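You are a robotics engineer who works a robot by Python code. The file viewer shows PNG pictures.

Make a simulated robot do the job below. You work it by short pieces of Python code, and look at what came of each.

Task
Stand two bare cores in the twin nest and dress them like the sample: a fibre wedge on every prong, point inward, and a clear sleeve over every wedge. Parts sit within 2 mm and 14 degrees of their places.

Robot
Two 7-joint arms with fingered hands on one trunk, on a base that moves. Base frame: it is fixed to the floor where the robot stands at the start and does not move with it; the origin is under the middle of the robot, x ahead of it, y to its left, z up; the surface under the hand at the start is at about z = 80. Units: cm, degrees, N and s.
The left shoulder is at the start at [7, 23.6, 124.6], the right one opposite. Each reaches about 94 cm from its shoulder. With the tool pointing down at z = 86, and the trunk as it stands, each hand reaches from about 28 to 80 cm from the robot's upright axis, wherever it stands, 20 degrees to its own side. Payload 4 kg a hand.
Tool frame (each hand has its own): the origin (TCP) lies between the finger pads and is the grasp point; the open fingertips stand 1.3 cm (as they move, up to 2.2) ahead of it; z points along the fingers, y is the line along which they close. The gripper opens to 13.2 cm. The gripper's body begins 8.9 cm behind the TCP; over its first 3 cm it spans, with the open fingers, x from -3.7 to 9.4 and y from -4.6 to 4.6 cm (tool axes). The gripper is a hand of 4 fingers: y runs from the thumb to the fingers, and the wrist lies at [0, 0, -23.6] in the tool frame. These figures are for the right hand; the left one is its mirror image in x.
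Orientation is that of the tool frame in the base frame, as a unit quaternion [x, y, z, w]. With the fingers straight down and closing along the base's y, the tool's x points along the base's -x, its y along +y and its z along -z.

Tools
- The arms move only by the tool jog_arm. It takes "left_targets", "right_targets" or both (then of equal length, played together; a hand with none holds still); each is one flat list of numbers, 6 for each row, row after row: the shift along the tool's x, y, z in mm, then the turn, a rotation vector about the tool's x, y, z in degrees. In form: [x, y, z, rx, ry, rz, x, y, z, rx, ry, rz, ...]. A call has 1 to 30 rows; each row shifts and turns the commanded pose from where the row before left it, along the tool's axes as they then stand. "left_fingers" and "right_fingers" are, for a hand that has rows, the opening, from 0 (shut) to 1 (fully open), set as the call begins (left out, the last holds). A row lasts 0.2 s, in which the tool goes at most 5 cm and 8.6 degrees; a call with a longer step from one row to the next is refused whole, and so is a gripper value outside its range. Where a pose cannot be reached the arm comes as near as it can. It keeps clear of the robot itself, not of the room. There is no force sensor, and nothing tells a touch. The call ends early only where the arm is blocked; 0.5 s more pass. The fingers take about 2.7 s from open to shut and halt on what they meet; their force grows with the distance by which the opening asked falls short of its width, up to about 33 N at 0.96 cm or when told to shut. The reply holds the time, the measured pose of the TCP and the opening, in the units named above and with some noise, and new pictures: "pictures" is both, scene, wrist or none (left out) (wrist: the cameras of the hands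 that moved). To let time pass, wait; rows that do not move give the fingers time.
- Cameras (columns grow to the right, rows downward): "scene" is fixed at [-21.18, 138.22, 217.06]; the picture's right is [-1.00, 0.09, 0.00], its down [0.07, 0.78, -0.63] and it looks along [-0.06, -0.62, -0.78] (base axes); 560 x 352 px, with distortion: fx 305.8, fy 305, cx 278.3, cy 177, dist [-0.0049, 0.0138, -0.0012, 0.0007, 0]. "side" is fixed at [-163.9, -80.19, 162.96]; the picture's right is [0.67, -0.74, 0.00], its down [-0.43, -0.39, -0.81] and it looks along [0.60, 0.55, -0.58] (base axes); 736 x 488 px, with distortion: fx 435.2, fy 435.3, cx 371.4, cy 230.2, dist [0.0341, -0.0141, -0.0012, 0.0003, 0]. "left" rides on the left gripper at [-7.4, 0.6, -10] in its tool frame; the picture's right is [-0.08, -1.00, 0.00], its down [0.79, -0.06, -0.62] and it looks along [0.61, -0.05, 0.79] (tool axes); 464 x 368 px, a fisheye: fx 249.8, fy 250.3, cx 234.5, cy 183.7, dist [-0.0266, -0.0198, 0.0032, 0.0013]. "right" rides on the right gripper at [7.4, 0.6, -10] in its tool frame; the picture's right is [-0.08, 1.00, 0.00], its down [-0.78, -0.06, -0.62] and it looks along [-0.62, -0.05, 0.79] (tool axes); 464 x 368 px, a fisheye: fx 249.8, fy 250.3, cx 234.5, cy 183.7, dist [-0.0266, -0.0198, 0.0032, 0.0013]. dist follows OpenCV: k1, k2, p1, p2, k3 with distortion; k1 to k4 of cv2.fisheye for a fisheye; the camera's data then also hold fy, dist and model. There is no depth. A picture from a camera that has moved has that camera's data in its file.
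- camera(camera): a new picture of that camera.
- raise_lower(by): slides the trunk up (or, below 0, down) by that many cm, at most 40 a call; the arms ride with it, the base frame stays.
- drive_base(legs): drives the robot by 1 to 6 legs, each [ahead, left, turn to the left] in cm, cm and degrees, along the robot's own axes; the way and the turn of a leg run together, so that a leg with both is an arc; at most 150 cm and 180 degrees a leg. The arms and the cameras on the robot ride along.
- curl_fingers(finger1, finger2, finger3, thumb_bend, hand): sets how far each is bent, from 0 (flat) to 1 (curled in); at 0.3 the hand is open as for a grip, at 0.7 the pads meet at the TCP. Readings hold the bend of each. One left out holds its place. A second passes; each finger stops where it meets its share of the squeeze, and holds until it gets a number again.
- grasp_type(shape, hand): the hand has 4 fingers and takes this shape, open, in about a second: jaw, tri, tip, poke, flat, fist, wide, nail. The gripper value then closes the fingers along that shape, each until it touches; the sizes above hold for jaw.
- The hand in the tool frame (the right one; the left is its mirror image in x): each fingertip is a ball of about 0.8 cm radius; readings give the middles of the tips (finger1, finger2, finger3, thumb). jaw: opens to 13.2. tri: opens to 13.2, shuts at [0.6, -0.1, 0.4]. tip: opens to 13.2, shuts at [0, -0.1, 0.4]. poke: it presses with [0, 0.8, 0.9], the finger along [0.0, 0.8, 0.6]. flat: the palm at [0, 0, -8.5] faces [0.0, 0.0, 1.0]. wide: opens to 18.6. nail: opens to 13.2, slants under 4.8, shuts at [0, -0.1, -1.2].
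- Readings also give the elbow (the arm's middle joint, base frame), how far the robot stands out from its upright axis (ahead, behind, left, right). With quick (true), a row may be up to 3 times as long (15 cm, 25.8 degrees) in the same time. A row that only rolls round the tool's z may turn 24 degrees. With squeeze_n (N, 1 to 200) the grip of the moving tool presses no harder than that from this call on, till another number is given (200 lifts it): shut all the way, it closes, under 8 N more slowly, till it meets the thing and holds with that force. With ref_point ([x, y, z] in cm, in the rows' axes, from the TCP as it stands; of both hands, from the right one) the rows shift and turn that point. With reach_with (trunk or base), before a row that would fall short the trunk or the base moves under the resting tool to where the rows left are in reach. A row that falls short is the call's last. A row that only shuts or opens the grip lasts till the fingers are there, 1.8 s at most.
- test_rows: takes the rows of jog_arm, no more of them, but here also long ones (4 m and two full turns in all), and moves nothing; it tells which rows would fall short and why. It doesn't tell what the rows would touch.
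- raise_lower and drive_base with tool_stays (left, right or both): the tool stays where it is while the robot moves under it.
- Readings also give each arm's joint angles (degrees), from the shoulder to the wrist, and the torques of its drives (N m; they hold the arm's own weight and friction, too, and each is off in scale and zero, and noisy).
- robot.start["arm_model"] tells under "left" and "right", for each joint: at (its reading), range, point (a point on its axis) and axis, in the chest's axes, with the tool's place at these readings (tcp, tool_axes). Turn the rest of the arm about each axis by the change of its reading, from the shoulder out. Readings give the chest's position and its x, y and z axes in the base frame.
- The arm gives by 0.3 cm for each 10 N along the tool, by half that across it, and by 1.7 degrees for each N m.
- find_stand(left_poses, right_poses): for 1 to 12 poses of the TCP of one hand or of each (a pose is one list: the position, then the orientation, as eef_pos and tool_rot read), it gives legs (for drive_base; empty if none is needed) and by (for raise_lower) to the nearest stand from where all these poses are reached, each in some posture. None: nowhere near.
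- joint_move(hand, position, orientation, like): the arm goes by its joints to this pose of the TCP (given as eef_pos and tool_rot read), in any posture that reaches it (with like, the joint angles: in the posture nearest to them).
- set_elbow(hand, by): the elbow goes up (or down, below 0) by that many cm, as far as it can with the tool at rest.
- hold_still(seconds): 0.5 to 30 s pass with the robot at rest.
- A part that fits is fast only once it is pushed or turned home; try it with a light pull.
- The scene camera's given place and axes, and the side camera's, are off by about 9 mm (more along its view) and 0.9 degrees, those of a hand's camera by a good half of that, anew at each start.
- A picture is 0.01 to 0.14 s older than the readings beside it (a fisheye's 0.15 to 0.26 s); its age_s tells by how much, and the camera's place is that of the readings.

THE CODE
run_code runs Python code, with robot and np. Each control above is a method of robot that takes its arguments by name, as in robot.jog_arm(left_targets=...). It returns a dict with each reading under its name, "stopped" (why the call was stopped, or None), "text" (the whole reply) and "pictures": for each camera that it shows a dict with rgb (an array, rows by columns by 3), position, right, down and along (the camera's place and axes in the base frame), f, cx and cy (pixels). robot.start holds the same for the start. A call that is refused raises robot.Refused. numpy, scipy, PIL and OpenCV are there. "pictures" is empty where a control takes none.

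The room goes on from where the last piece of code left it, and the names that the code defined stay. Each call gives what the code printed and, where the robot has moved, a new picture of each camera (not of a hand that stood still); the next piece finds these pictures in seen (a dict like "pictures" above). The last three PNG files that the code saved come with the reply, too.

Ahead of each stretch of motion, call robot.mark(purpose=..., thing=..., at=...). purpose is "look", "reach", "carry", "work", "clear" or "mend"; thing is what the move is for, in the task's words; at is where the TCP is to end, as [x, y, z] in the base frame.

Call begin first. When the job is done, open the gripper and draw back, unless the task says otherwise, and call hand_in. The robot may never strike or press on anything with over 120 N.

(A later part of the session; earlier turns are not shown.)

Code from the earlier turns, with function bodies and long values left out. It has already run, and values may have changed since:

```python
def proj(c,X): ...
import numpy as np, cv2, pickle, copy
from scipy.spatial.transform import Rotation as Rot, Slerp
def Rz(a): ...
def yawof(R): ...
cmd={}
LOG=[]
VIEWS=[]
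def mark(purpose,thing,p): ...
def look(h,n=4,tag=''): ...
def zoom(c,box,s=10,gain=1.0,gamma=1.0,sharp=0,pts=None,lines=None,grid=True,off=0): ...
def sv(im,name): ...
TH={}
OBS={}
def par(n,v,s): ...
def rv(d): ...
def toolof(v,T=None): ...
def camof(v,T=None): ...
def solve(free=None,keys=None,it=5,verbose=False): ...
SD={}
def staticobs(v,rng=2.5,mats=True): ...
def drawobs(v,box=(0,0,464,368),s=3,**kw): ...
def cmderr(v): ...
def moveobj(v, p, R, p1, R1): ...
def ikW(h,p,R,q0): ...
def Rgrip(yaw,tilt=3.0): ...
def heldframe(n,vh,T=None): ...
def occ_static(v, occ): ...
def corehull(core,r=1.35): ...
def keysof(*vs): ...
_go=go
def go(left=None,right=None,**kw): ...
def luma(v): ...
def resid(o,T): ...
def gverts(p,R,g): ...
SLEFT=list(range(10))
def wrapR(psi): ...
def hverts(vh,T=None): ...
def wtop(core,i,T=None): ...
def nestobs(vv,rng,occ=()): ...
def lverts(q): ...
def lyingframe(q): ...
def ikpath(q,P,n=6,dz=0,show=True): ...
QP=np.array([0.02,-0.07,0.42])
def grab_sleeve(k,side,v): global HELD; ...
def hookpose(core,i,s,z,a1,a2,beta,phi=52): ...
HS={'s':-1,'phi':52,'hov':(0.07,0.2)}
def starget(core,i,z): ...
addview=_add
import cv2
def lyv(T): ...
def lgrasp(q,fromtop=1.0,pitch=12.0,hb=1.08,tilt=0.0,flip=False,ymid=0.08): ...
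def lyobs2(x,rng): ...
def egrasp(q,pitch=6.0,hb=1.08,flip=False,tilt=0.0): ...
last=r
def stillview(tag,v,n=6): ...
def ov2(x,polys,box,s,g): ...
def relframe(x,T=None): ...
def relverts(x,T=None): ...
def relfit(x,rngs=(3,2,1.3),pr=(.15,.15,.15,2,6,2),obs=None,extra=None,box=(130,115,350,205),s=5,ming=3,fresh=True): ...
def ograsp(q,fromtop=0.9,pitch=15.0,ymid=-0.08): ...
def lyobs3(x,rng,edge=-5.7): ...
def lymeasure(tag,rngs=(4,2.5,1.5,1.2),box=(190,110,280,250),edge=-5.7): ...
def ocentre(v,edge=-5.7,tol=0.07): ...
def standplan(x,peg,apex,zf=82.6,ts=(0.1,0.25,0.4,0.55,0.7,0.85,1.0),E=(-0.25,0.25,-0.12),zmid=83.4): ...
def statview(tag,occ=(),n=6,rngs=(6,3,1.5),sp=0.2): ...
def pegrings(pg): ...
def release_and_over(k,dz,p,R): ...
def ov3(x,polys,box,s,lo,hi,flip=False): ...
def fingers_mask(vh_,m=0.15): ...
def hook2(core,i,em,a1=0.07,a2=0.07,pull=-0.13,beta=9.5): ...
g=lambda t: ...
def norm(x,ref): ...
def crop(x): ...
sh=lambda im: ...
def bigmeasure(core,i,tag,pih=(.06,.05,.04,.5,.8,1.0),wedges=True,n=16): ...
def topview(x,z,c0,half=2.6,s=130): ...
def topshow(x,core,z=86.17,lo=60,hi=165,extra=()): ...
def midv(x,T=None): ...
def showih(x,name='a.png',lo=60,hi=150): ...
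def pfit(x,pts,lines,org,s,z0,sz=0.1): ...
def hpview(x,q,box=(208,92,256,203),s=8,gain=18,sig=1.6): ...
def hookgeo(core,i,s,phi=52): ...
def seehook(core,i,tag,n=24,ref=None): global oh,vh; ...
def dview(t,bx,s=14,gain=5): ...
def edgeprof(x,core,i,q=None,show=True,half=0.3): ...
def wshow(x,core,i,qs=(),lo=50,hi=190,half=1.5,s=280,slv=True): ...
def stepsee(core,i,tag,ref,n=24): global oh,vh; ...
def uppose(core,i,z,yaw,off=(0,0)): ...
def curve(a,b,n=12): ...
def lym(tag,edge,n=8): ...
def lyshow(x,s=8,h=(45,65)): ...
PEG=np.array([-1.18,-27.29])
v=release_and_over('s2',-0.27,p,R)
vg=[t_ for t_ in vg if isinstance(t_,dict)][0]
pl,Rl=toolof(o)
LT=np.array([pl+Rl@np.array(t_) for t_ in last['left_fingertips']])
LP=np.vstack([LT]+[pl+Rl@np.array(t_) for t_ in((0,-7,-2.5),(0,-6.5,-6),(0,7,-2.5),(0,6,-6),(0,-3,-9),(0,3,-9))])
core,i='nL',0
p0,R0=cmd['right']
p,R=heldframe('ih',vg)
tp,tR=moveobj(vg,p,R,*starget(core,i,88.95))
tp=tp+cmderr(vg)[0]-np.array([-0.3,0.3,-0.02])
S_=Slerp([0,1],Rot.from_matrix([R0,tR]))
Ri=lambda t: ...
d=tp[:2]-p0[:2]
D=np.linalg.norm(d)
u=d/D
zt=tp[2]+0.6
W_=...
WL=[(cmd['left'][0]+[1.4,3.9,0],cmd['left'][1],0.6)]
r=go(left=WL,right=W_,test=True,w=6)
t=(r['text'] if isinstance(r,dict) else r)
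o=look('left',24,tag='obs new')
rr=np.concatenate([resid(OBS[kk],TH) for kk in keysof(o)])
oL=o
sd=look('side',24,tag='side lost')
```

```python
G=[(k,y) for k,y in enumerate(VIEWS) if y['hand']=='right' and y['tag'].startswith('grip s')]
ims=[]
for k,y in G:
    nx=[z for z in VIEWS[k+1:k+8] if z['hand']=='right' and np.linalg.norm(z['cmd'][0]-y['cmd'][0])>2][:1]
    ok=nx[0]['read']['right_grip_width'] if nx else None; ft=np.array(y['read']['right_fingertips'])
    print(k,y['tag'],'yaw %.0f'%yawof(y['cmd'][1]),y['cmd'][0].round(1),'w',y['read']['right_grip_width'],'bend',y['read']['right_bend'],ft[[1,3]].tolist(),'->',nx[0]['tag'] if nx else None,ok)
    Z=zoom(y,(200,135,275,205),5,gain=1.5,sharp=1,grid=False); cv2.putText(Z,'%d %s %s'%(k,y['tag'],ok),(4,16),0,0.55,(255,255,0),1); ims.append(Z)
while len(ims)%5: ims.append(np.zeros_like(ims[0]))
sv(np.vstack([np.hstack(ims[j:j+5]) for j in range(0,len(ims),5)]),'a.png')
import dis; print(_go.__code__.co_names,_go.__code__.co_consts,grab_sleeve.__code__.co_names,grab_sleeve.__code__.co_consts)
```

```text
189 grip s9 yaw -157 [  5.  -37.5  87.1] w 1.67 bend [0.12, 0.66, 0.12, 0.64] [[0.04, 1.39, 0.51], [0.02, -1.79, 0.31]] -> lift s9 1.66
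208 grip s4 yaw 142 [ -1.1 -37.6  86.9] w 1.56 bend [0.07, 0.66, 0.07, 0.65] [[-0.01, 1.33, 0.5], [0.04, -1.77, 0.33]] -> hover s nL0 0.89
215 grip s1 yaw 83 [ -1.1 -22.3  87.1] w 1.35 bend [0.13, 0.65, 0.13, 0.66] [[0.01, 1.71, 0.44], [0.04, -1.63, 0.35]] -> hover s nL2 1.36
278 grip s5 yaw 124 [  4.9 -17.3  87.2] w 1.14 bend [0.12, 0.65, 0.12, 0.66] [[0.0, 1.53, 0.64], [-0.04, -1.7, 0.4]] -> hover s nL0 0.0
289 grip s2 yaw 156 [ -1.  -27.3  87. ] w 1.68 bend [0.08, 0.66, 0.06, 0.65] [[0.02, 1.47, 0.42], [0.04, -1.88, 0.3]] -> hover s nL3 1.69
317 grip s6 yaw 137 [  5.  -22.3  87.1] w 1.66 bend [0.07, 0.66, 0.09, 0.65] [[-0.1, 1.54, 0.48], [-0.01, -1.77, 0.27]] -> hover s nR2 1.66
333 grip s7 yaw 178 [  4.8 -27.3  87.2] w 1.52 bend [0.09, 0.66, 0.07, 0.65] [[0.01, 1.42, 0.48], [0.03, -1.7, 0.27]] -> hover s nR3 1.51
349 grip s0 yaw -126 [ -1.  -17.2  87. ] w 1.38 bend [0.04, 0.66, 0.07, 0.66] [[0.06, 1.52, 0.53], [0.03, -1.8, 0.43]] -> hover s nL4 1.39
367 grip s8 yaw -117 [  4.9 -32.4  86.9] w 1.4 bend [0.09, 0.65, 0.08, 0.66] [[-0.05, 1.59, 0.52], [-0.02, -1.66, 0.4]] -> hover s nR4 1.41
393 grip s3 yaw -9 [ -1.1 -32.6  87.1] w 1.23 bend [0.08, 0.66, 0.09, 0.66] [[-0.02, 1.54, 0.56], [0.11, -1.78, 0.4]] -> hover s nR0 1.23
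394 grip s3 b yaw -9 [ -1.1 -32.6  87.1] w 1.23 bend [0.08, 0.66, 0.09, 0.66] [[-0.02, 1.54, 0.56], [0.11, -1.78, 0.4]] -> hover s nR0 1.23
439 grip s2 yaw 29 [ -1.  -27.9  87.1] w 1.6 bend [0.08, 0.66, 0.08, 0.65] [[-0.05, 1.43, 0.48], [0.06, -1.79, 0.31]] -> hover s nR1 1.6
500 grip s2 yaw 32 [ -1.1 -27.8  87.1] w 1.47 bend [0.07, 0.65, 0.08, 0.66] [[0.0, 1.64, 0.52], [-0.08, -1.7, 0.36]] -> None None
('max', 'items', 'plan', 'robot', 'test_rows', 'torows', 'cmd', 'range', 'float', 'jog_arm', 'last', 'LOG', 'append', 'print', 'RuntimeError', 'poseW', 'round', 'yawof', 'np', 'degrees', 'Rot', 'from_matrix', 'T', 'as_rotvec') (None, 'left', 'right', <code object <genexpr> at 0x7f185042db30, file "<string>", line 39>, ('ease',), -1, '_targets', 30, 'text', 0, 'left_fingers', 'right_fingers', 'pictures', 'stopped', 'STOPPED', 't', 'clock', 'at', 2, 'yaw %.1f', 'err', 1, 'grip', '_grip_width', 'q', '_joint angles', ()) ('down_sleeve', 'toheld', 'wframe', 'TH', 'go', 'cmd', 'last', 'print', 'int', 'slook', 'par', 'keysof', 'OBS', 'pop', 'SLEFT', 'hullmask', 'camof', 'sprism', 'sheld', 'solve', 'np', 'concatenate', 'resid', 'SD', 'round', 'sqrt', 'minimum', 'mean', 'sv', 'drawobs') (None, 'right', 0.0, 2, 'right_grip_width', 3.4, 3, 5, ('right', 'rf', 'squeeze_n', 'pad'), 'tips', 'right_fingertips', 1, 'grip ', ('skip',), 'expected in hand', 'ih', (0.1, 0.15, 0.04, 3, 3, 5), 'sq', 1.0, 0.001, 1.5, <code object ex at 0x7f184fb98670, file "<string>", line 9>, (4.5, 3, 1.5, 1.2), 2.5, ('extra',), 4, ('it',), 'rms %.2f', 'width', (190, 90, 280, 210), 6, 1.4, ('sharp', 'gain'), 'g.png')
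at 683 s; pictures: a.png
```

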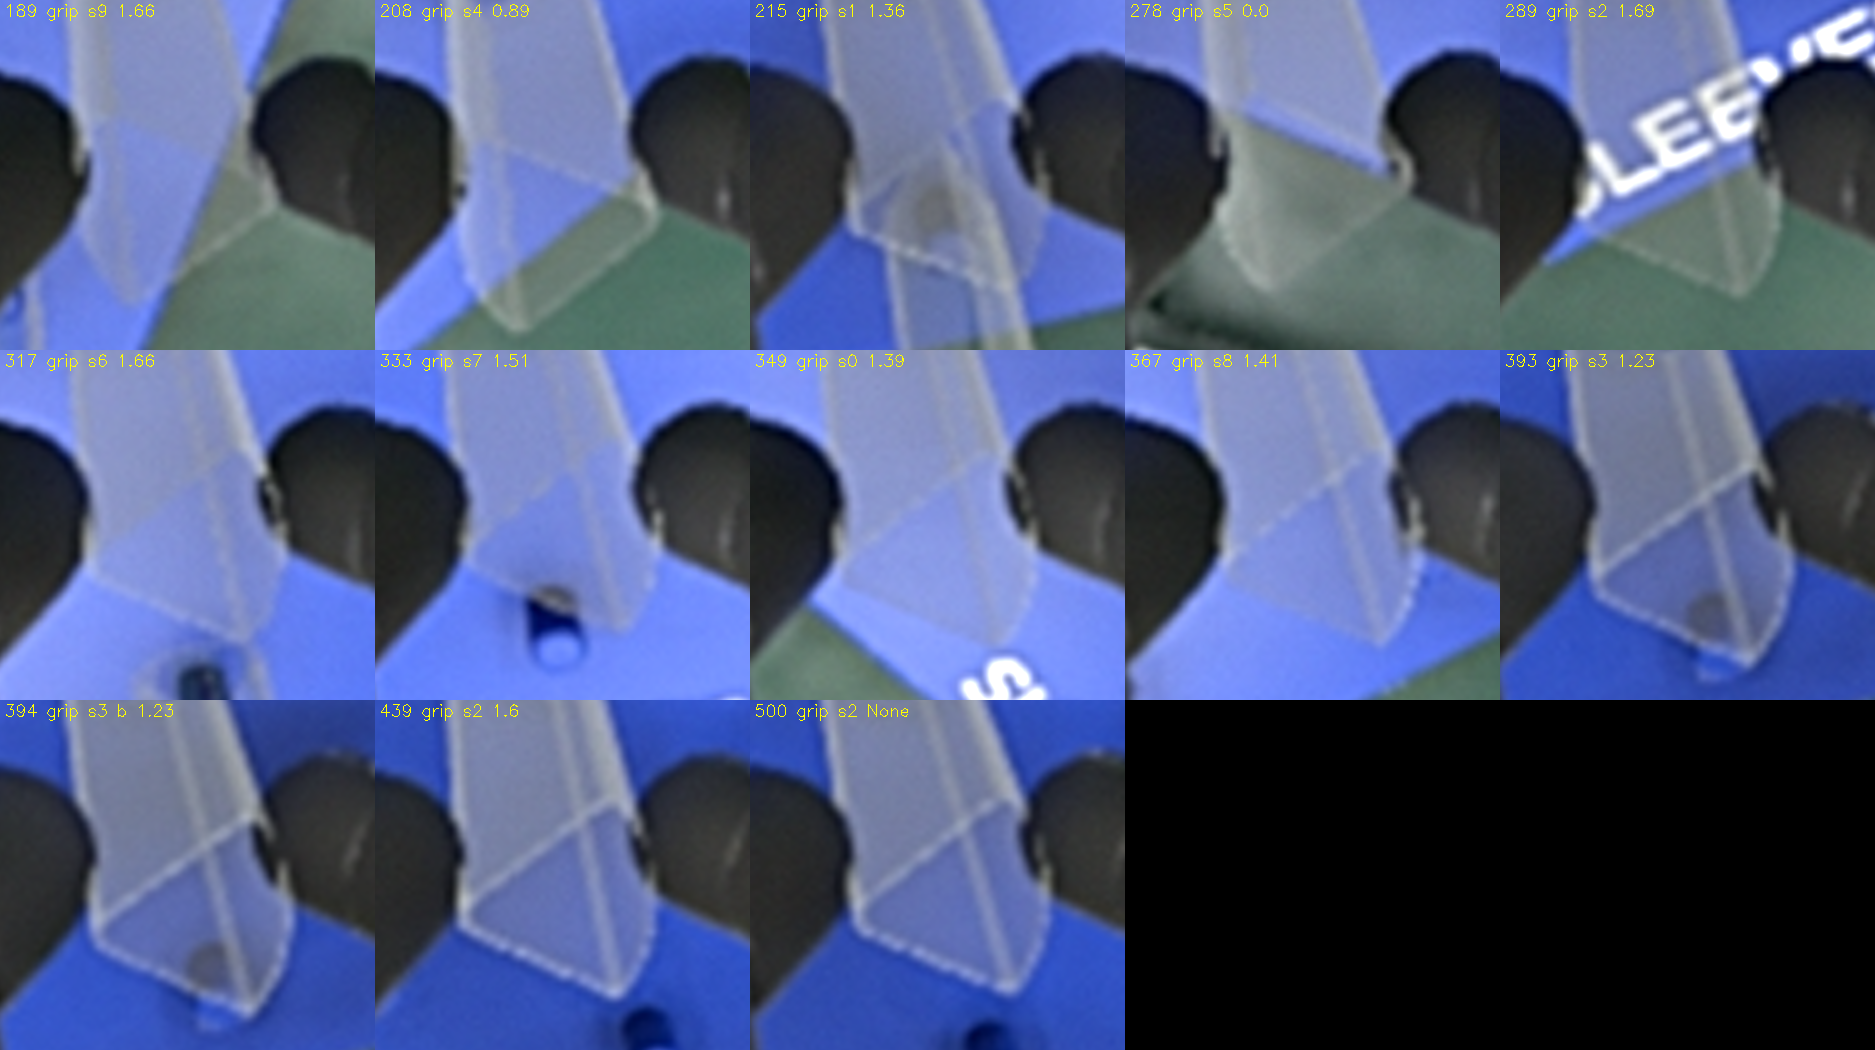

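```python
print(len(LOG),type(LOG[-1]));
e=LOG[-1]; print([type(t_) for t_ in e] if isinstance(e,(tuple,list)) else e.keys() if isinstance(e,dict) else e)
print(str(e)[:1500])
for k in (208,215,278,289,317,439,500):
    for y in VIEWS[k:k+4]: print(k,y['id'],y['tag'],y['hand'],'t',y['read'].get('clock'),'L',np.round(y['read']['left_eef_pos'],1),'R',np.round(y['read']['right_eef_pos'],1),y['read']['right_grip_width'],np.round(y['read']['right_joint angles']).astype(int).tolist(),y['read'].get('chest position'))
```

```text
323 <class 'dict'>
dict_keys(['stopped', 'text', 'clock', 'left_eef_pos', 'left_tool_rot', 'left_grip_width', 'left_shape', 'left_bend', 'left_fingertips', 'left_joint angles', 'left_joint torques', 'left_elbow', 'right_eef_pos', 'right_tool_rot', 'right_grip_width', 'right_shape', 'right_bend', 'right_fingertips', 'right_joint angles', 'right_joint torques', 'right_elbow', "left joints allow a turn about the tool's z of", "right joints allow a turn about the tool's z of", 'trunk travel left (down, up)', 'robot x, y, heading', 'stands out', 'chest position', 'chest axes'])
{'stopped': None, 'text': "clock: 682.4\nleft_eef_pos: [56.44, -14.63, 90.2]\nleft_tool_rot: [-0.41, 0.892, -0.078, -0.175]\nleft_grip_width: 10.54\nleft_shape: tip\nleft_bend: [0.01, 0.38, 0.01, 0.39]\nleft_fingertips: [[-2.36, 10.23, -1.25], [0.01, 6.06, 0.51], [2.22, 10.21, -1.25], [-0.07, -6.19, 0.37]]\nleft_joint angles: [95.2, 24.9, -115.0, 53.9, -70.3, 38.6, -80.5]\nleft_joint torques: [25.91, -0.6, 7.6, -0.98, 0.16, 0.48, -0.02]\nleft_elbow: [37.74, 7.42, 126.3]\nright_eef_pos: [46.31, -24.3, 95.36]\nright_tool_rot: [0.603, 0.796, -0.033, 0.047]\nright_grip_width: 0.0\nright_shape: tip\nright_bend: [0.09, 0.7, 0.09, 0.7]\nright_fingertips: [[2.25, 9.4, -0.52], [-0.06, 0.66, 0.64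], [-2.32, 9.46, -0.56], [-0.02, -0.72, 0.4]]\nright_joint angles: [107.6, -13.7, -118.0, 63.2, -72.9, 24.4, 132.4]\nright_joint torques: [30.98, 3.32, 5.97, -3.83, -0.11, -0.1, 0.08]\nright_elbow: [22.42, -38.13, 132.99]\nleft joints allow a turn about the tool's z of: [120.0, -260.0]\nright joints allow a turn about the tool's z of: [40.0, -120.0]\ntrunk travel left (down, up): [-72.8, 21.2]\nrobot x, y, heading: [-11.07, -13.68, -18.0]\nstands out: [73.5, 28.8, 43.8, 30.3]\nchest position: [-10.35, -14.0, 124.75]\nchest axes: [[0.9509, -0.3096, -0.0046], [0.3096, 0.9509, -0.0014], [0.0047, -0.0001, 1.0]]", 'clock': 682.4, 'left_eef_pos': [56.44, -14.63, 90.2], 'left_tool_rot': [-0.41, 0.892, -0.078, -0.175], 'left_grip_width': 10.54, 'left_shape': 'tip', 'left_bend': [0.01, 0.38, 0.01, 0.39]
208 208 grip s4 right t 270.7 L [ 54.  -17.4  90.3] R [ 30.5 -65.6  86.9] 1.56 [113, 56, -133, 111, -69, 3, -91] [-0.76, -16.78, 124.4]
208 209 hover s nL0 right t 275.4 L [ 54.2 -17.3  90.2] R [ 45.7 -25.6  94.9] 0.89 [110, -3, -113, 88, -69, 25, -29] [-0.78, -16.73, 124.48]
208 210 obs hover s nL0 left t 275.4 L [ 54.2 -17.3  90.2] R [ 45.7 -25.6  94.9] 0.89 [110, -3, -113, 88, -69, 25, -29] [-0.78, -16.73, 124.48]
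208 211 dropped right t 275.4 L [ 54.2 -17.3  90.2] R [ 45.7 -25.6  94.9] 0.89 [110, -3, -113, 88, -69, 25, -29] [-0.78, -16.73, 124.48]
215 215 grip s1 right t 284.0 L [ 54.1 -17.3  90.3] R [ 35.2 -50.9  86.9] 1.35 [106, 40, -123, 113, -66, 8, -14] [-0.76, -16.97, 124.6]
215 216 steady right t 284.0 L [ 54.1 -17.3  90.3] R [ 35.2 -50.9  86.9] 1.35 [106, 40, -123, 113, -66, 8, -14] [-0.76, -16.97, 124.6]
215 217 hover s nL2 right t 288.7 L [ 54.2 -17.3  90.2] R [ 43.1 -25.1  95.3] 1.36 [108, 2, -109, 94, -70, 24, 6] [-0.72, -16.66, 124.39]
215 218 obs hover s nL2 left t 288.7 L [ 54.2 -17.3  90.2] R [ 43.1 -25.1  95.3] 1.36 [108, 2, -109, 94, -70, 24, 6] [-0.72, -16.66, 124.39]
278 278 grip s5 right t 325.2 L [ 54.  -17.4  90.4] R [ 42.3 -48.   87.1] 1.14 [108, 23, -128, 99, -62, 15, -51] [-0.68, -16.74, 124.43]
278 279 steady right t 325.2 L [ 54.  -17.4  90.4] R [ 42.3 -48.   87.1] 1.14 [108, 23, -128, 99, -62, 15, -51] [-0.68, -16.74, 124.43]
278 280 hover s nL0 right t 329.7 L [ 54.  -17.3  90.3] R [ 46.9 -25.8  95.1] 0.0 [109, -5, -116, 77, -70, 37, -45] [-0.74, -16.73, 124.7]
278 281 obs hover s nL0 left t 329.7 L [ 54.  -17.3  90.3] R [ 46.9 -25.8  95.1] 0.0 [109, -5, -116, 77, -70, 37, -45] [-0.74, -16.73, 124.7]
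289 289 grip s2 right t 336.9 L [ 54.1 -17.3  90.3] R [ 33.8 -55.8  87. ] 1.68 [110, 42, -130, 116, -66, 2, -88] [-0.88, -16.86, 124.63]
289 290 steady right t 336.9 L [ 54.1 -17.3  90.3] R [ 33.8 -55.8  87. ] 1.68 [110, 42, -130, 116, -66, 2, -88] [-0.88, -16.86, 124.63]
289 291 lift .6 right t 338.9 L [ 54.1 -17.3  90.3] R [ 33.8 -55.7  87.5] 1.68 [111, 42, -130, 116, -66, 3, -87] [-0.88, -16.87, 124.63]
289 292 steady2 right t 338.9 L [ 54.1 -17.3  90.3] R [ 33.8 -55.7  87.5] 1.68 [111, 42, -130, 116, -66, 3, -87] [-0.88, -16.87, 124.63]
317 317 grip s6 right t 374.5 L [ 54.2 -17.3  90.4] R [ 41.3 -52.7  87. ] 1.66 [105, 31, -124, 100, -67, 10, -71] [-0.72, -16.85, 124.57]
317 318 steady right t 374.5 L [ 54.2 -17.3  90.4] R [ 41.3 -52.7  87. ] 1.66 [105, 31, -124, 100, -67, 10, -71] [-0.72, -16.85, 124.57]
317 319 hover s nR2 right t 380.5 L [ 54.1 -17.3  90.4] R [ 39.8 -33.4  95.2] 1.66 [107, 23, -106, 118, -68, 6, 27] [-0.67, -16.86, 124.5]
317 320 obs hover s nR2 left t 380.5 L [ 54.1 -17.3  90.4] R [ 39.8 -33.4  95.2] 1.66 [107, 23, -106, 118, -68, 6, 27] [-0.67, -16.86, 124.5]
439 439 grip s2 right t 582.0 L [ 53.9 -17.9  90.3] R [ 33.8 -56.1  87. ] 1.6 [104, 39, -126, 91, -61, 16, 22] [-10.4, -14.2, 125.28]
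439 440 hover s nR1 right t 587.4 L [ 54.2 -17.9  90.3] R [ 43.5 -32.3  95.1] 1.6 [107, -1, -119, 69, -72, 31, 76] [-10.41, -14.03, 125.12]
439 441 obs hover s nR1 left t 587.4 L [ 54.2 -17.9  90.3] R [ 43.5 -32.3  95.1] 1.6 [107, -1, -119, 69, -72, 31, 76] [-10.41, -14.03, 125.12]
439 442 lean nR1 right t 590.1 L [ 54.2 -17.9  90.3] R [ 43.5 -32.5  92.9] 1.6 [105, -1, -120, 68, -71, 30, 75] [-10.41, -14.03, 125.12]
500 500 grip s2 right t 676.1 L [ 53.9 -17.9  90.4] R [ 33.5 -56.   87.1] 1.47 [105, 39, -126, 92, -61, 16, 19] [-10.48, -14.2, 124.98]
500 501 obs L0 left t 676.1 L [ 53.9 -17.9  90.4] R [ 33.5 -56.   87.1] 1.47 [105, 39, -126, 92, -61, 16, 19] [-10.48, -14.2, 124.98]
500 502 obs new left t 682.4 L [ 56.4 -14.6  90.2] R [ 46.3 -24.3  95.4] 0.0 [108, -14, -118, 63, -73, 24, 132] [-10.35, -14.0, 124.75]
500 503 side lost side t 682.4 L [ 56.4 -14.6  90.2] R [ 46.3 -24.3  95.4] 0.0 [108, -14, -118, 63, -73, 24, 132] [-10.35, -14.0, 124.75]
at 683 s; pictures: none, as the robot has not moved
```

```python
QL=np.array([2.3,-27.15,230.0,-19.0,80.62]); gp,gR,PP=egrasp(QL,pitch=6,hb=1.1); print(gp,yawof(gR),gR[:,2])
hv=gp+[0,0,3.0]-np.array([-0.15,0.35,-0.12]); p0,R0=cmd['right']; S_=Slerp([0,1],Rot.from_matrix([R0,gR])); Ri=lambda t:S_(t).as_matrix()
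W_=[(np.array([1.5,2.0,95.0]),Ri(0.15),2.5),(np.array([1.8,-10.0,93.5]),Ri(0.5),3.5),(np.array([2.2,-21.0,90.5]),Ri(0.85),3.5),(hv+[0,1.2,2.0],gR,2.2),(hv,gR,1.1)]
r=go(right=W_,test=True); t=(r['text'] if isinstance(r,dict) else r); print(t[:200]); assert 'every row is in reach' in t
mark('mend','clear sleeve',gp); go(right=W_,rf=0.58,w=6,pad=2)
x=statview('pre ends4b',occ=[lambda x:lverts(QL)],n=16); V=lverts(QL); u=proj(camof(x),V.mean(0)).round().astype(int); bx=(u[0]-90,u[1]-40,u[0]+90,u[1]+40)
L=[proj(camof(x),np.vstack([V[:7],V[:1]])),proj(camof(x),np.vstack([V[7:],V[7:8]]))]+[proj(camof(x),curve(V[j],V[j+7])) for j in(0,1,2,6)]
sv(np.vstack([zoom(x,bx,8,gain=1.3,sharp=1),zoom(x,bx,8,gain=1.3,sharp=1,lines=L,grid=False)]),'a.png')
```

```text
[  2.222 -27.019  82.177] -40.0 [ 0.08  -0.067 -0.995]
every row is in reach
right fingertips at the last pose, as now bent (base frame): [[43.7, -49.4, 85.5], [37.7, -56.1, 84.7], [46.2, -53.3, 86.0], [36.6, -56.9, 84.9]]
right t 687.0 at [  2.25 -27.05  85.58] yaw -40.0 err [-0.12  0.32  0.28] [ 0.28  0.17 -0.03] grip 7.6 q [103.1, 33.4, -126.5, 90.6, -60.9, 4.7, 95.8]
pre ends4b 30 rms 0.10 [-0.138 -0.115  0.064 -0.025 -0.034 -0.017] [0.02 0.03 0.01 0.1  0.12 0.08] cmderr [-0.275  0.211  0.036] [ 0.349 -0.031  0.023]
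at 688 s; pictures: scene, right, side, a.png
```

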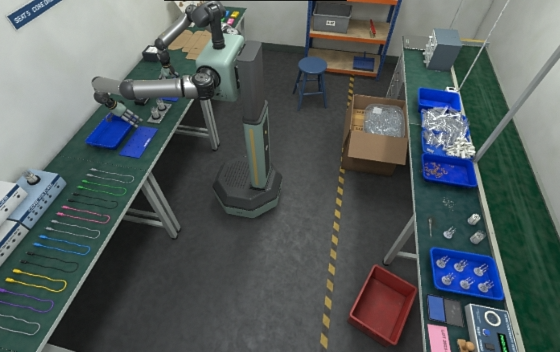

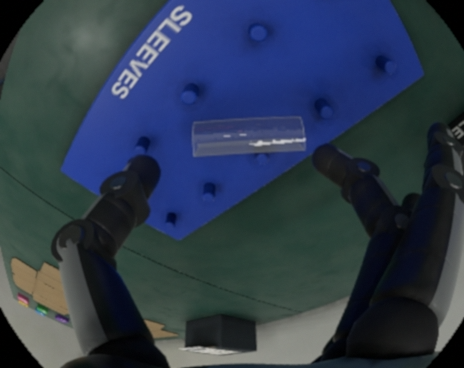

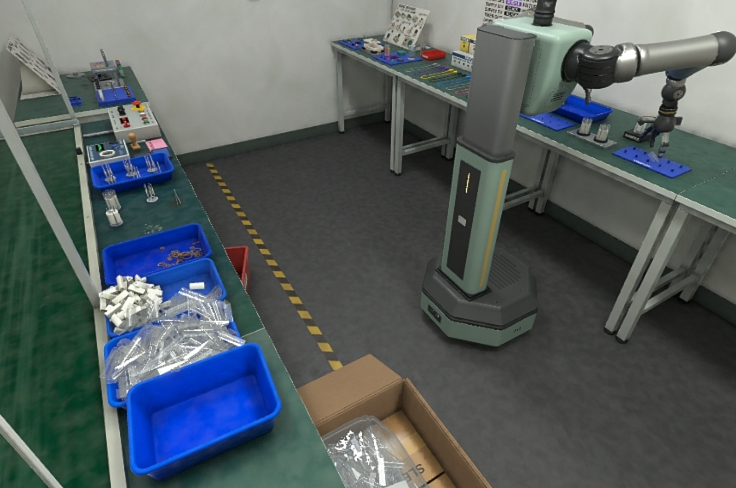

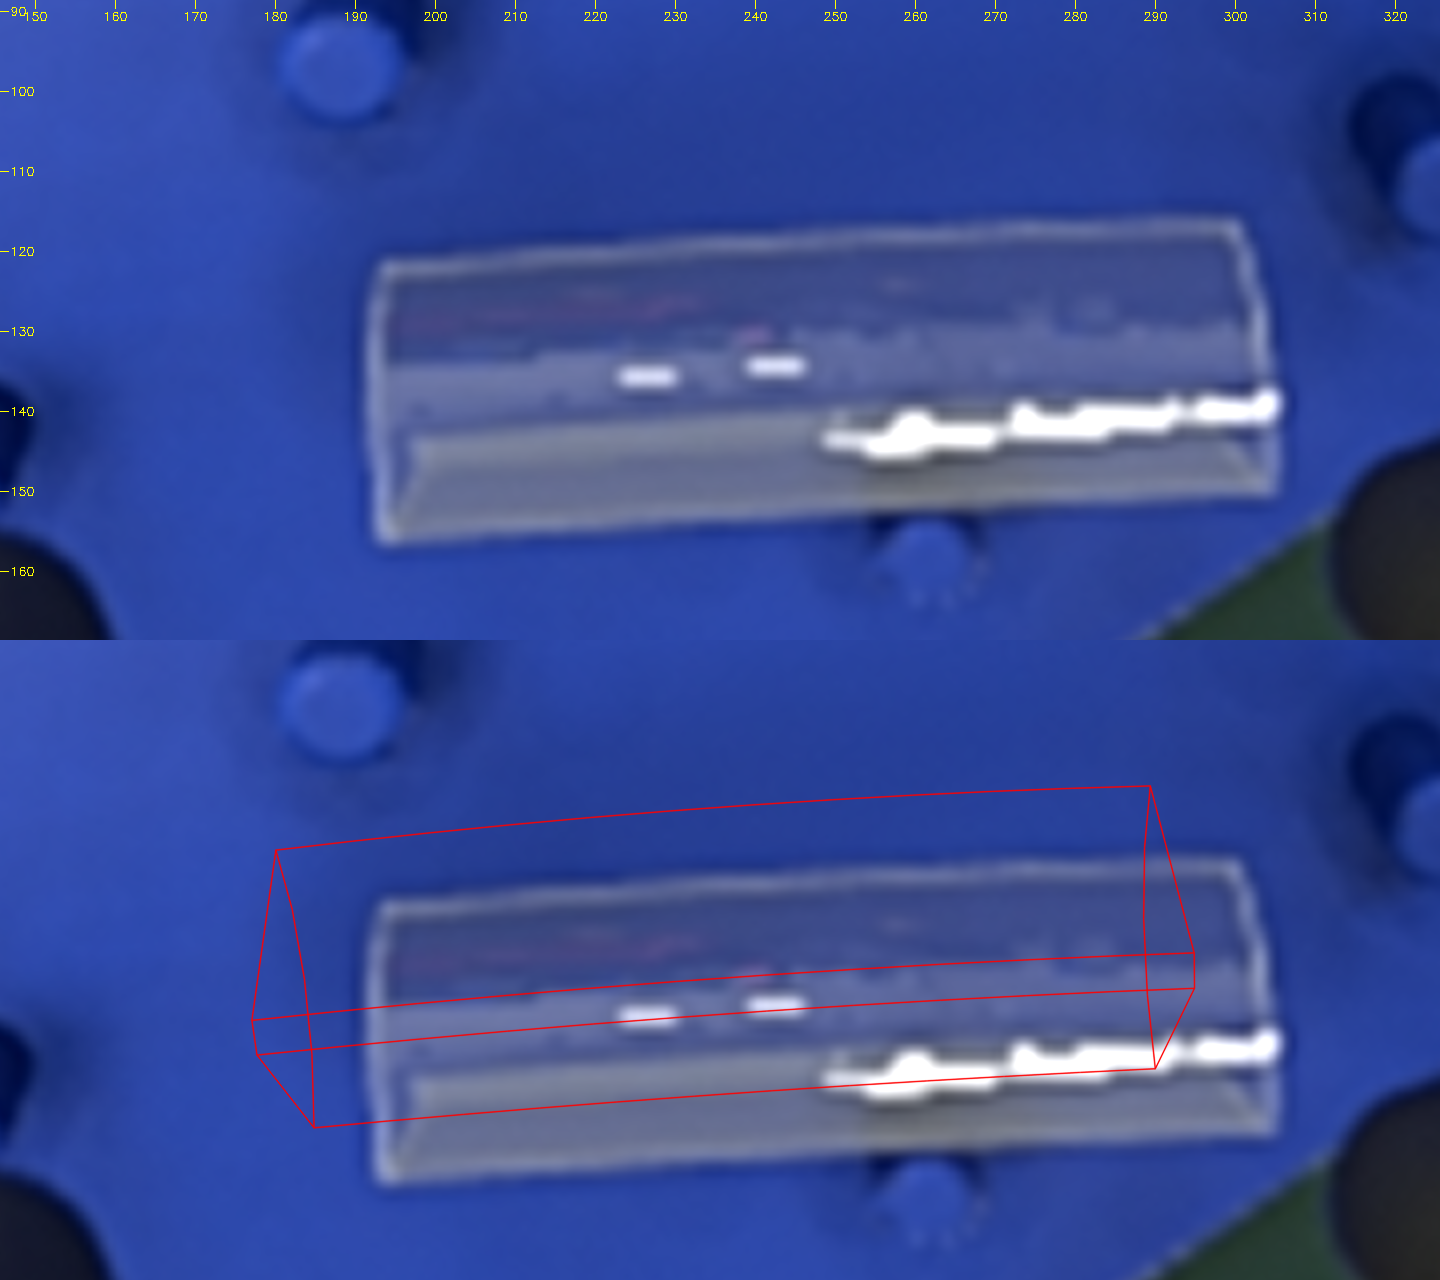

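```python
res={}; vn='v%d'%x['id']; kv=TH[vn].copy()
for roll in(125.2,-125.2):
    TH[vn][:]=kv; par('ly',np.array([3.1,-26.9,229.5,roll,80.68]),[.5,.5,4,1.0,0.05])
    for rng in(9,5,3,2,1.3):
        staticobs(x,min(rng,2)); [OBS.pop((x['id'],kk),None) for kk in('rL1','rR1')]; occ_static(x,[lyv(TH),corehull('nR',2.05),corehull('nL',2.05)]); n=lyobs3(x,rng,edge=99); solve([vn,'ly'],keysof(x))
    rr=np.concatenate([resid(OBS[kk],TH) for kk in keysof(x) if kk[1]=='lys']); print(roll,TH['ly'],n,'rms %.2f'%np.sqrt(np.minimum(rr**2,2).mean()),TH[vn].round(2))
    for kk in keysof(x): OBS.pop(kk)
    V=lyv(TH); L=[proj(camof(x),np.vstack([V[:7],V[:1]])),proj(camof(x),np.vstack([V[7:],V[7:8]]))]+[proj(camof(x),curve(V[j],V[j+7])) for j in(0,1,2,6)]
    res[roll]=(TH['ly'].copy(),TH[vn].copy(),zoom(x,(180,105,320,168),10,gain=1.4,sharp=1,lines=L,grid=False))
sv(np.vstack([r_[2] for r_ in res.values()]),'a.png')
```

```text
125.2 [  3.291 -27.054 229.287 126.398  80.678] 175 rms 0.14 [-0.14 -0.11  0.06 -0.03 -0.05 -0.02]
-125.2 [   3.107  -26.906  229.319 -125.063   80.559] 112 rms 0.49 [-0.14 -0.12  0.07  0.   -0.05  0.  ]
at 688 s; pictures: a.png
```

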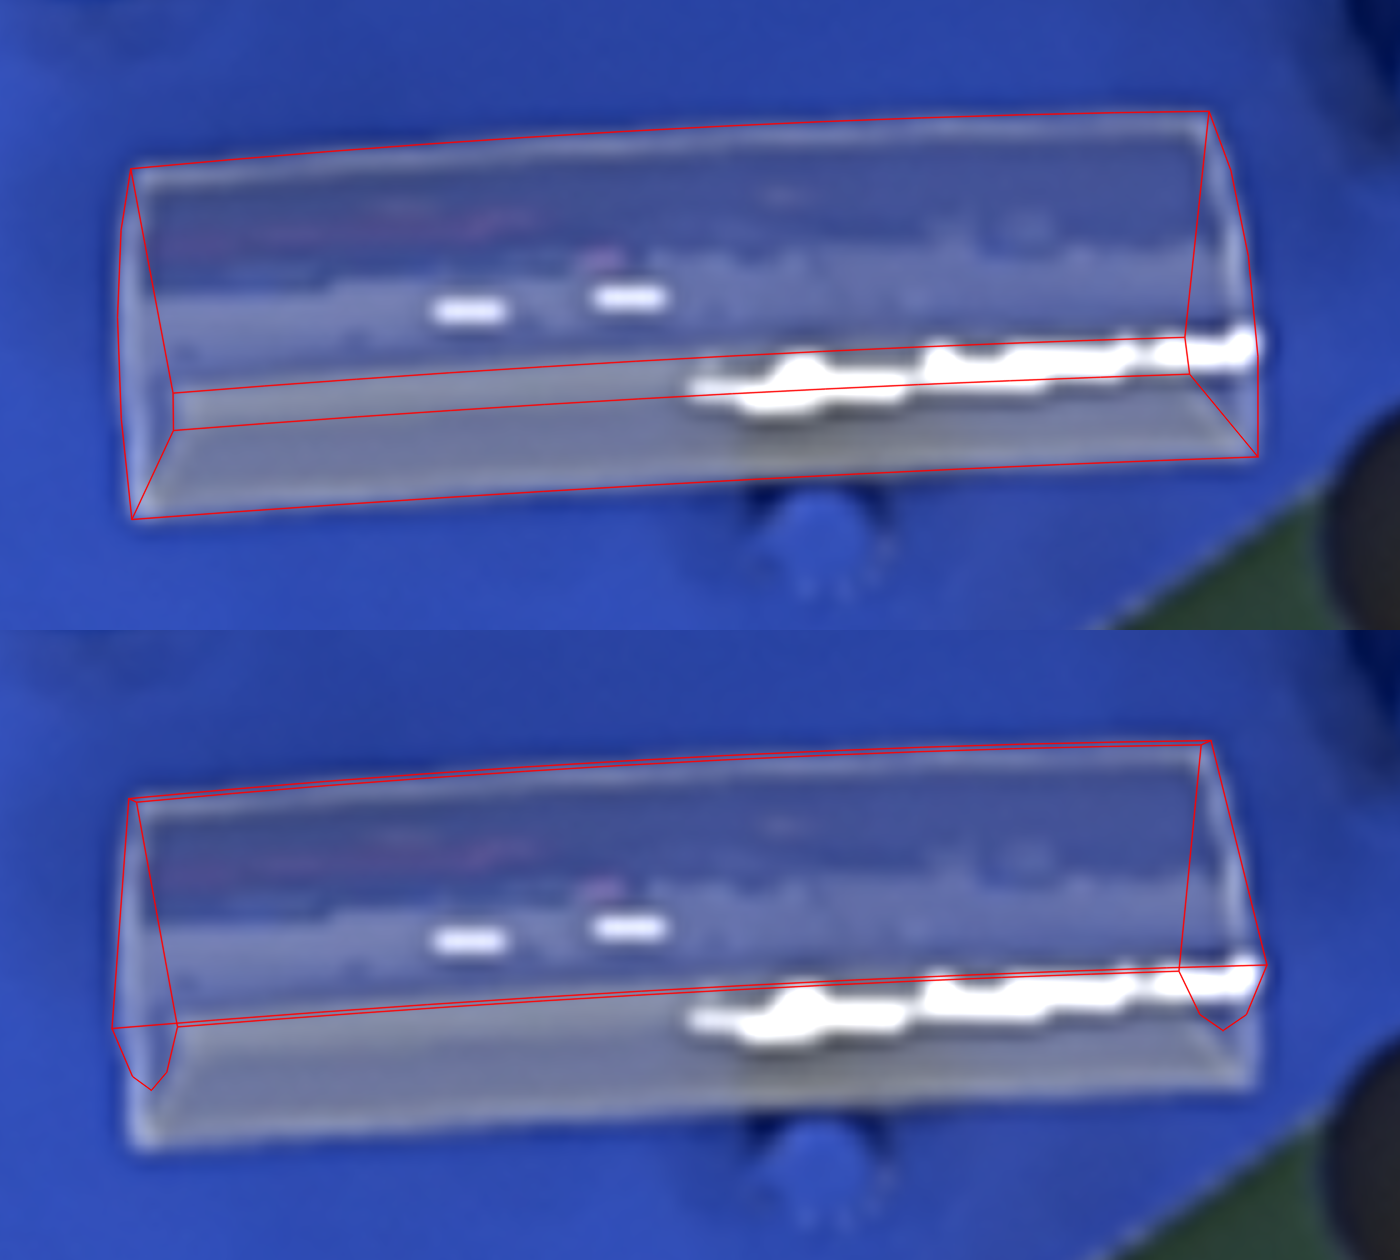

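```python
TH['ly'][:]=res[125.2][0]; TH[vn][:]=res[125.2][1]; xpre=x; SG=TH['sg']; print(QP)
def rampframe(peg,d,th,Lc=4.1,up=0.0,com=-0.09,ztop=81.8):
    """sleeve on a flank, top end raised toward direction d, apex on the d-90 side"""
    h=Rz(d)[:,0]; t=np.radians(th); Z=np.cos(t)*h+np.sin(t)*np.array([0,0,1.]); sd=Rz(d-90)[:,0]; N=np.cross(sd,Z); N*=np.sign(N[2])
    fa=np.arctan2(SG[2]-SG[5],SG[0]+SG[1]); X=np.cos(fa)*sd-np.sin(fa)*N; R=np.c_[X,np.cross(Z,X),Z]
    hb=-(gverts(np.zeros(3),R,SG)[:7]@N).min(); C=np.r_[peg-0.43*h[:2],ztop+up]
    return C-Lc*Z+hb*N-com*(X@sd)*sd,R
def tgrasp(p,R,gam=17.0,tilt=2.0,depth=0.85):
    P=p+R@np.array([(SG[0]-SG[3])/2,0,SG[4]-depth]); y=-R[:,0]; z=-R[:,2]; gR=np.c_[np.cross(y,z),y,z]@rv([0,-gam,0])@rv([-tilt,0,0])
    return P-gR@QP,gR,P
HP=[((0,-2.2,0.4),.8),((0,-3.4,-1.0),1.0),((0,-5.3,-4.0),1.1),((0,2.1,0.5),.8),((2.3,10.2,-1.1),.9),((-2.3,10.2,-1.1),.9),((-3.7,-4.6,-8.9),0),((-3.7,4.6,-8.9),0),((9.4,4.6,-8.9),0),((9.4,-4.6,-8.9),0),((-4,-8.5*0.6,-13.8),0),((0,0,-23.6),5.5)]
lows=lambda a,b:np.array([(a+b@np.array(f))[2]-r_ for f,r_ in HP])
qnow=np.array(last['right_joint angles'])
for d in(195,210,225,240):
    th=np.degrees(np.arcsin(1.11/4.1)); p,R=rampframe(PEG,d,th); gp,gR,P=tgrasp(p,R); V=gverts(p,R,SG)
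    print(d,'low end',V[:7,2].min().round(2),'tool z',gR[:,2].round(2),'x',gR[:,0].round(2),'lows',lows(gp,gR).round(2))
    best=[]
    for seed in([57,56,-81,62,-45,70,110],[70,60,-100,110,-30,50,140],[80,70,-110,120,0,40,120]):
        q,e=ikW('right',gp,gR,np.array(seed,float)); best.append((q.round().astype(int).tolist(),round(e,3)))
    print('    ',best)
# the pose over L0 with that grip
pi_,Ri_=(p-gp)@gR,gR.T@R
for s in(1,-1):
    HS['s']=s
    for P_ in(starget('nL',0,88.9),hookpose('nL',0,s,-0.3,0,0,9.5,50),hookpose('nL',0,s,-2,0,0,0,50)):
        b=P_[1]@Ri_.T; a=P_[0]-b@pi_; q,e=ikW('right',a,b,np.array([107,-10,-118,64,-70,28,132.])); print(s,a.round(1),b[:,2].round(2),q.round().astype(int).tolist(),round(e,3),'lows',lows(a,b).round(1)[[0,3,4,5]])
```

```text
[ 0.02 -0.07  0.42]
195 low end 80.69 tool z [ 0.88  0.03 -0.47] x [0.33 0.66 0.67] lows [80.86 80.64 80.86 83.27 90.09 87.   82.17 87.42 96.24 90.99 83.98 88.69]
     [([5, 59, -55, 120, 33, -41, 95], np.float64(0.0)), ([5, 59, -55, 120, 33, -41, 95], np.float64(0.0)), ([5, 59, -55, 120, 33, -41, 95], np.float64(0.0))]
210 low end 80.69 tool z [ 0.84  0.26 -0.47] x [0.15 0.72 0.67] lows [80.86 80.64 80.86 83.27 90.09 87.   82.17 87.42 96.24 90.99 83.98 88.69]
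     [([9, 69, -56, 118, 17, -24, 107], np.float64(0.0)), ([9, 69, -56, 118, 17, -24, 107], np.float64(0.0)), ([9, 69, -56, 118, 17, -24, 107], np.float64(0.0))]
225 low end 80.69 tool z [ 0.75  0.47 -0.47] x [-0.04  0.74  0.67] lows [80.86 80.64 80.86 83.27 90.09 87.   82.17 87.42 96.24 90.99 83.98 88.69]
     [([10, 73, -52, 112, 5, -5, 108], np.float64(0.0)), ([10, 73, -52, 112, 5, -5, 108], np.float64(0.0)), ([10, 73, -52, 112, 5, -5, 108], np.float64(0.0))]
240 low end 80.69 tool z [ 0.6   0.65 -0.47] x [-0.23  0.7   0.67] lows [80.86 80.64 80.86 83.27 90.09 87.   82.17 87.42 96.24 90.99 83.98 88.69]
     [([13, 71, -47, 102, -11, 13, 102], np.float64(0.0)), ([13, 71, -47, 102, -11, 13, 102], np.float64(0.0)), ([13, 71, -47, 102, -11, 13, 102], np.float64(0.0))]
1 [ 1.6  6.6 95.1] [ 0.16 -0.39 -0.91] [105, -23, -119, 56, -84, 15, 131] 2.013 lows [94.1 93.7 93.5 95.4]
1 [ 1.2  6.4 92.2] [ 0.16 -0.39 -0.91] [101, -23, -119, 55, -84, 12, 132] 1.868 lows [91.2 90.8 90.6 92.5]
1 [ 1.1  5.4 90.4] [ 0.18 -0.23 -0.96] [104, -19, -124, 64, -73, 16, 140] 0.0 lows [89.2 89.2 90.3 91.6]
-1 [ 2.4  5.2 95.1] [ 0.03 -0.18 -0.98] [110, -22, -132, 55, -69, 38, 132] 0.0 lows [94.1 93.7 94.2 94.9]
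-1 [ 2.   5.  92.2] [ 0.03 -0.18 -0.98] [106, -21, -130, 55, -70, 33, 131] 0.0 lows [91.2 90.8 91.3 92.1]
-1 [ 1.1  5.3 90.4] [ 0.18 -0.23 -0.96] [104, -19, -124, 64, -73, 16, 140] 0.0 lows [89.2 89.2 90.3 91.6]
at 688 s; pictures: none, as the robot has not moved
```

```python
def egrasp2(q,pitch=6.0,hb=1.0,tilt=1.2):
    p,R=lyingframe(q); L=SG[4]; I=p+R[:,2]*L/2-0.10*R[:,0]; h=R[:,0]*[1,1,0]; P=np.r_[I[:2],q[4]+hb]-0.03*h/np.linalg.norm(h)
    gR=Rgrip(wrapR(q[2]+90),tilt)@rv([0,-pitch,0]); return P-gR@np.array([0.0,-0.15,0.46]),gR,P
gp,gR,PP=egrasp2(TH['ly']); x=xpre; print(gp,yawof(gR),PP,[(gp+gR@np.array(t_)).round(2) for t_ in last['right_fingertips']])
a,b=moveobj(x,*toolof(x),gp,gR); a=a+cmderr(x)[0]-np.array([-0.22,0.25,-0.04]); print(a,cmd['right'][0]); mark('mend','clear sleeve',gp)
go(right=[(a+[0,0,2.0],b,0.9),(a+[0,0,1.0],b,0.8),(a,b,0.45)],ease=False,pad=2)
x=lym('at ends4b',99); pt,Rt=toolof(x); print('off in tool',((PP-pt)@Rt-[0,-0.15,0.46]).round(2),'tips',[(pt+Rt@np.array(t_)).round(2) for t_ in np.array(last['right_fingertips'])[[1,3]]],last['right_joint torques'],last['right_fingertips'])
```

```text
[  3.262 -26.844  82.138] -40.71336127362975 [  3.207 -26.982  81.678] [array([  8.13, -17.47,  83.31]), array([  6.32, -23.38,  81.75]), array([ 11.61, -20.48,  83.75]), array([  0.18, -30.53,  81.65])]
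[  3.482 -27.094  82.178] [  2.372 -27.369  85.297]
right t 689.3 at [  3.28 -26.76  82.16] yaw -40.6 err [-0.2   0.33 -0.02] [0.34 0.4  0.18] grip 7.61 q [98.8, 31.5, -126.4, 85.7, -58.1, 3.8, 94.5]
at ends4b 241 rms 0.16 [ 0.005 -0.047  0.065 -0.    -0.053  0.035] [0.   0.   0.01 0.05 0.07 0.05] cmderr [-0.252  0.404  0.057] [0.371 0.215 0.253]
off in tool [-0.12 -0.1   0.11] tips [array([  6.27, -23.22,  81.83]), array([  0.07, -30.35,  81.82])] [28.71, -0.71, 6.57, -2.17, 0.03, -0.03, 0.08] [[2.31, 10.3, -1.2], [-0.01, 4.61, 0.49], [-2.31, 10.3, -1.16], [0.06, -4.84, 0.32]]
at 689 s; pictures: scene, right, side, a.png
```

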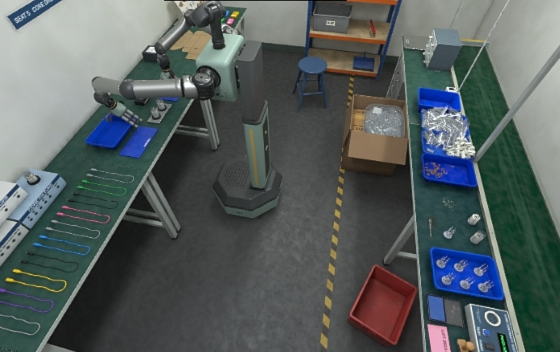

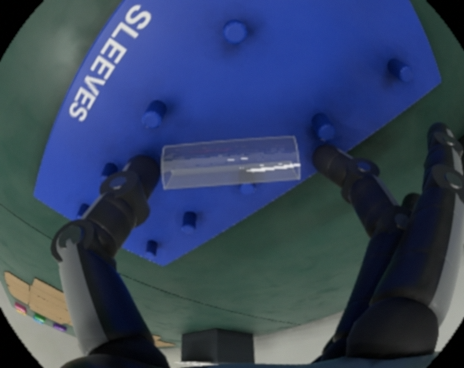

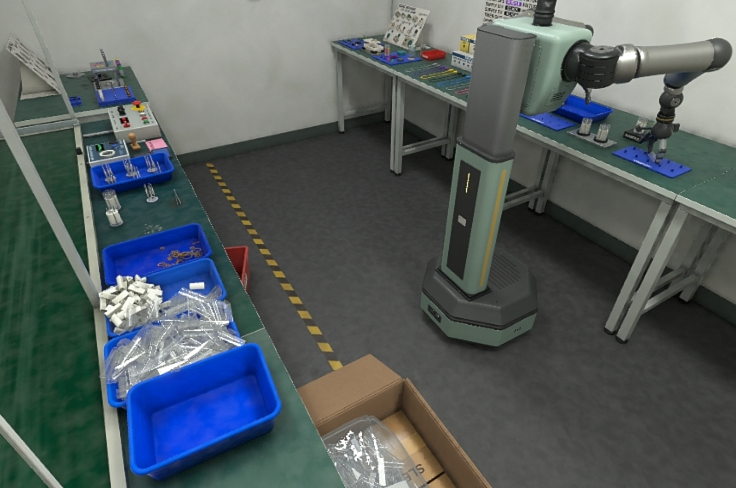

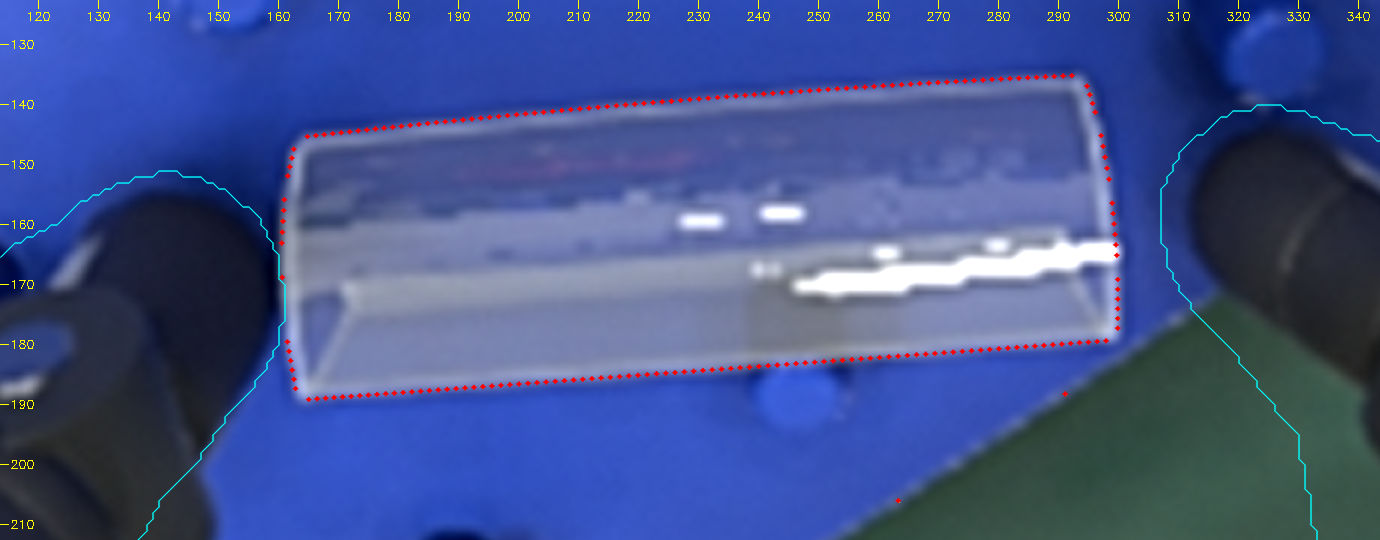

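```python
p0,R0=cmd['right']; dl=np.array([-0.13,-0.08,0.14]); go(right=[(p0+Rt@dl,R0,0.3)],ease=False,pad=2)
x=lym('at ends4c',99); pt,Rt=toolof(x); dl=(PP-pt)@Rt-[0,-0.15,0.46]; print('off in tool',dl.round(2),last['right_joint torques'])
assert abs(dl[0])<0.13 and dl[2]<0.1
go(right=[cmd['right']],rf=0.0,squeeze_n=2.5,pad=3); print(last['right_grip_width'],last['right_fingertips'])
xg=stillview('grip ends4b',x); p,R=lyingframe(TH['ly']); pt,Rt=toolof(xg); REL=((p-pt)@Rt+[0,-0.2,-0.1],Rt.T@R)
relfit(xg,rngs=(4,3,2,1.3),pr=(.15,.1,.1,1.2,5,2),box=(130,115,350,205)); V=relverts(xg); print(V[:7,2].min(),V[7:,2].min(),relframe(xg))
```

```text
right t 690.0 at [  3.36 -26.82  82.26] yaw -40.5 err [-0.19  0.42  0.21] [0.25 0.54 0.23] grip 7.6 q [98.7, 31.4, -126.5, 85.3, -58.2, 4.1, 94.4]
at ends4c 245 rms 0.17 [-0.038  0.005  0.033  0.034 -0.062  0.15 ] [0.   0.   0.01 0.05 0.07 0.05] cmderr [-0.278  0.454  0.163] [0.264 0.34  0.161]
off in tool [-0.03 -0.04  0.08] [27.45, -0.44, 5.75, -2.3, 0.01, -0.22, -0.03]
right t 691.7 at [  3.36 -26.92  82.14] yaw -40.7 err [-0.18  0.33  0.09] [0.04 0.58 0.06] grip 6.05 q [98.7, 31.3, -126.6, 85.1, -58.3, 4.2, 94.2]
6.05 [[2.32, 9.54, -0.63], [-0.05, 3.41, 0.48], [-2.25, 9.62, -0.65], [-0.04, -4.53, 0.28]]
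rel [ 0.08  0.03 -0.03 -0.42 -2.25  0.55] [0.01 0.01 0.03 0.36 0.52 0.23] 180 rms 0.12
80.8205714862288 80.76377863482215 (array([  5.321, -24.604,  81.491]), array([[ 0.625,  0.418, -0.659],
       [-0.542, -0.376, -0.752],
       [-0.562,  0.827, -0.008]]))
at 692 s; pictures: scene, right, side, a.png, g.png
```

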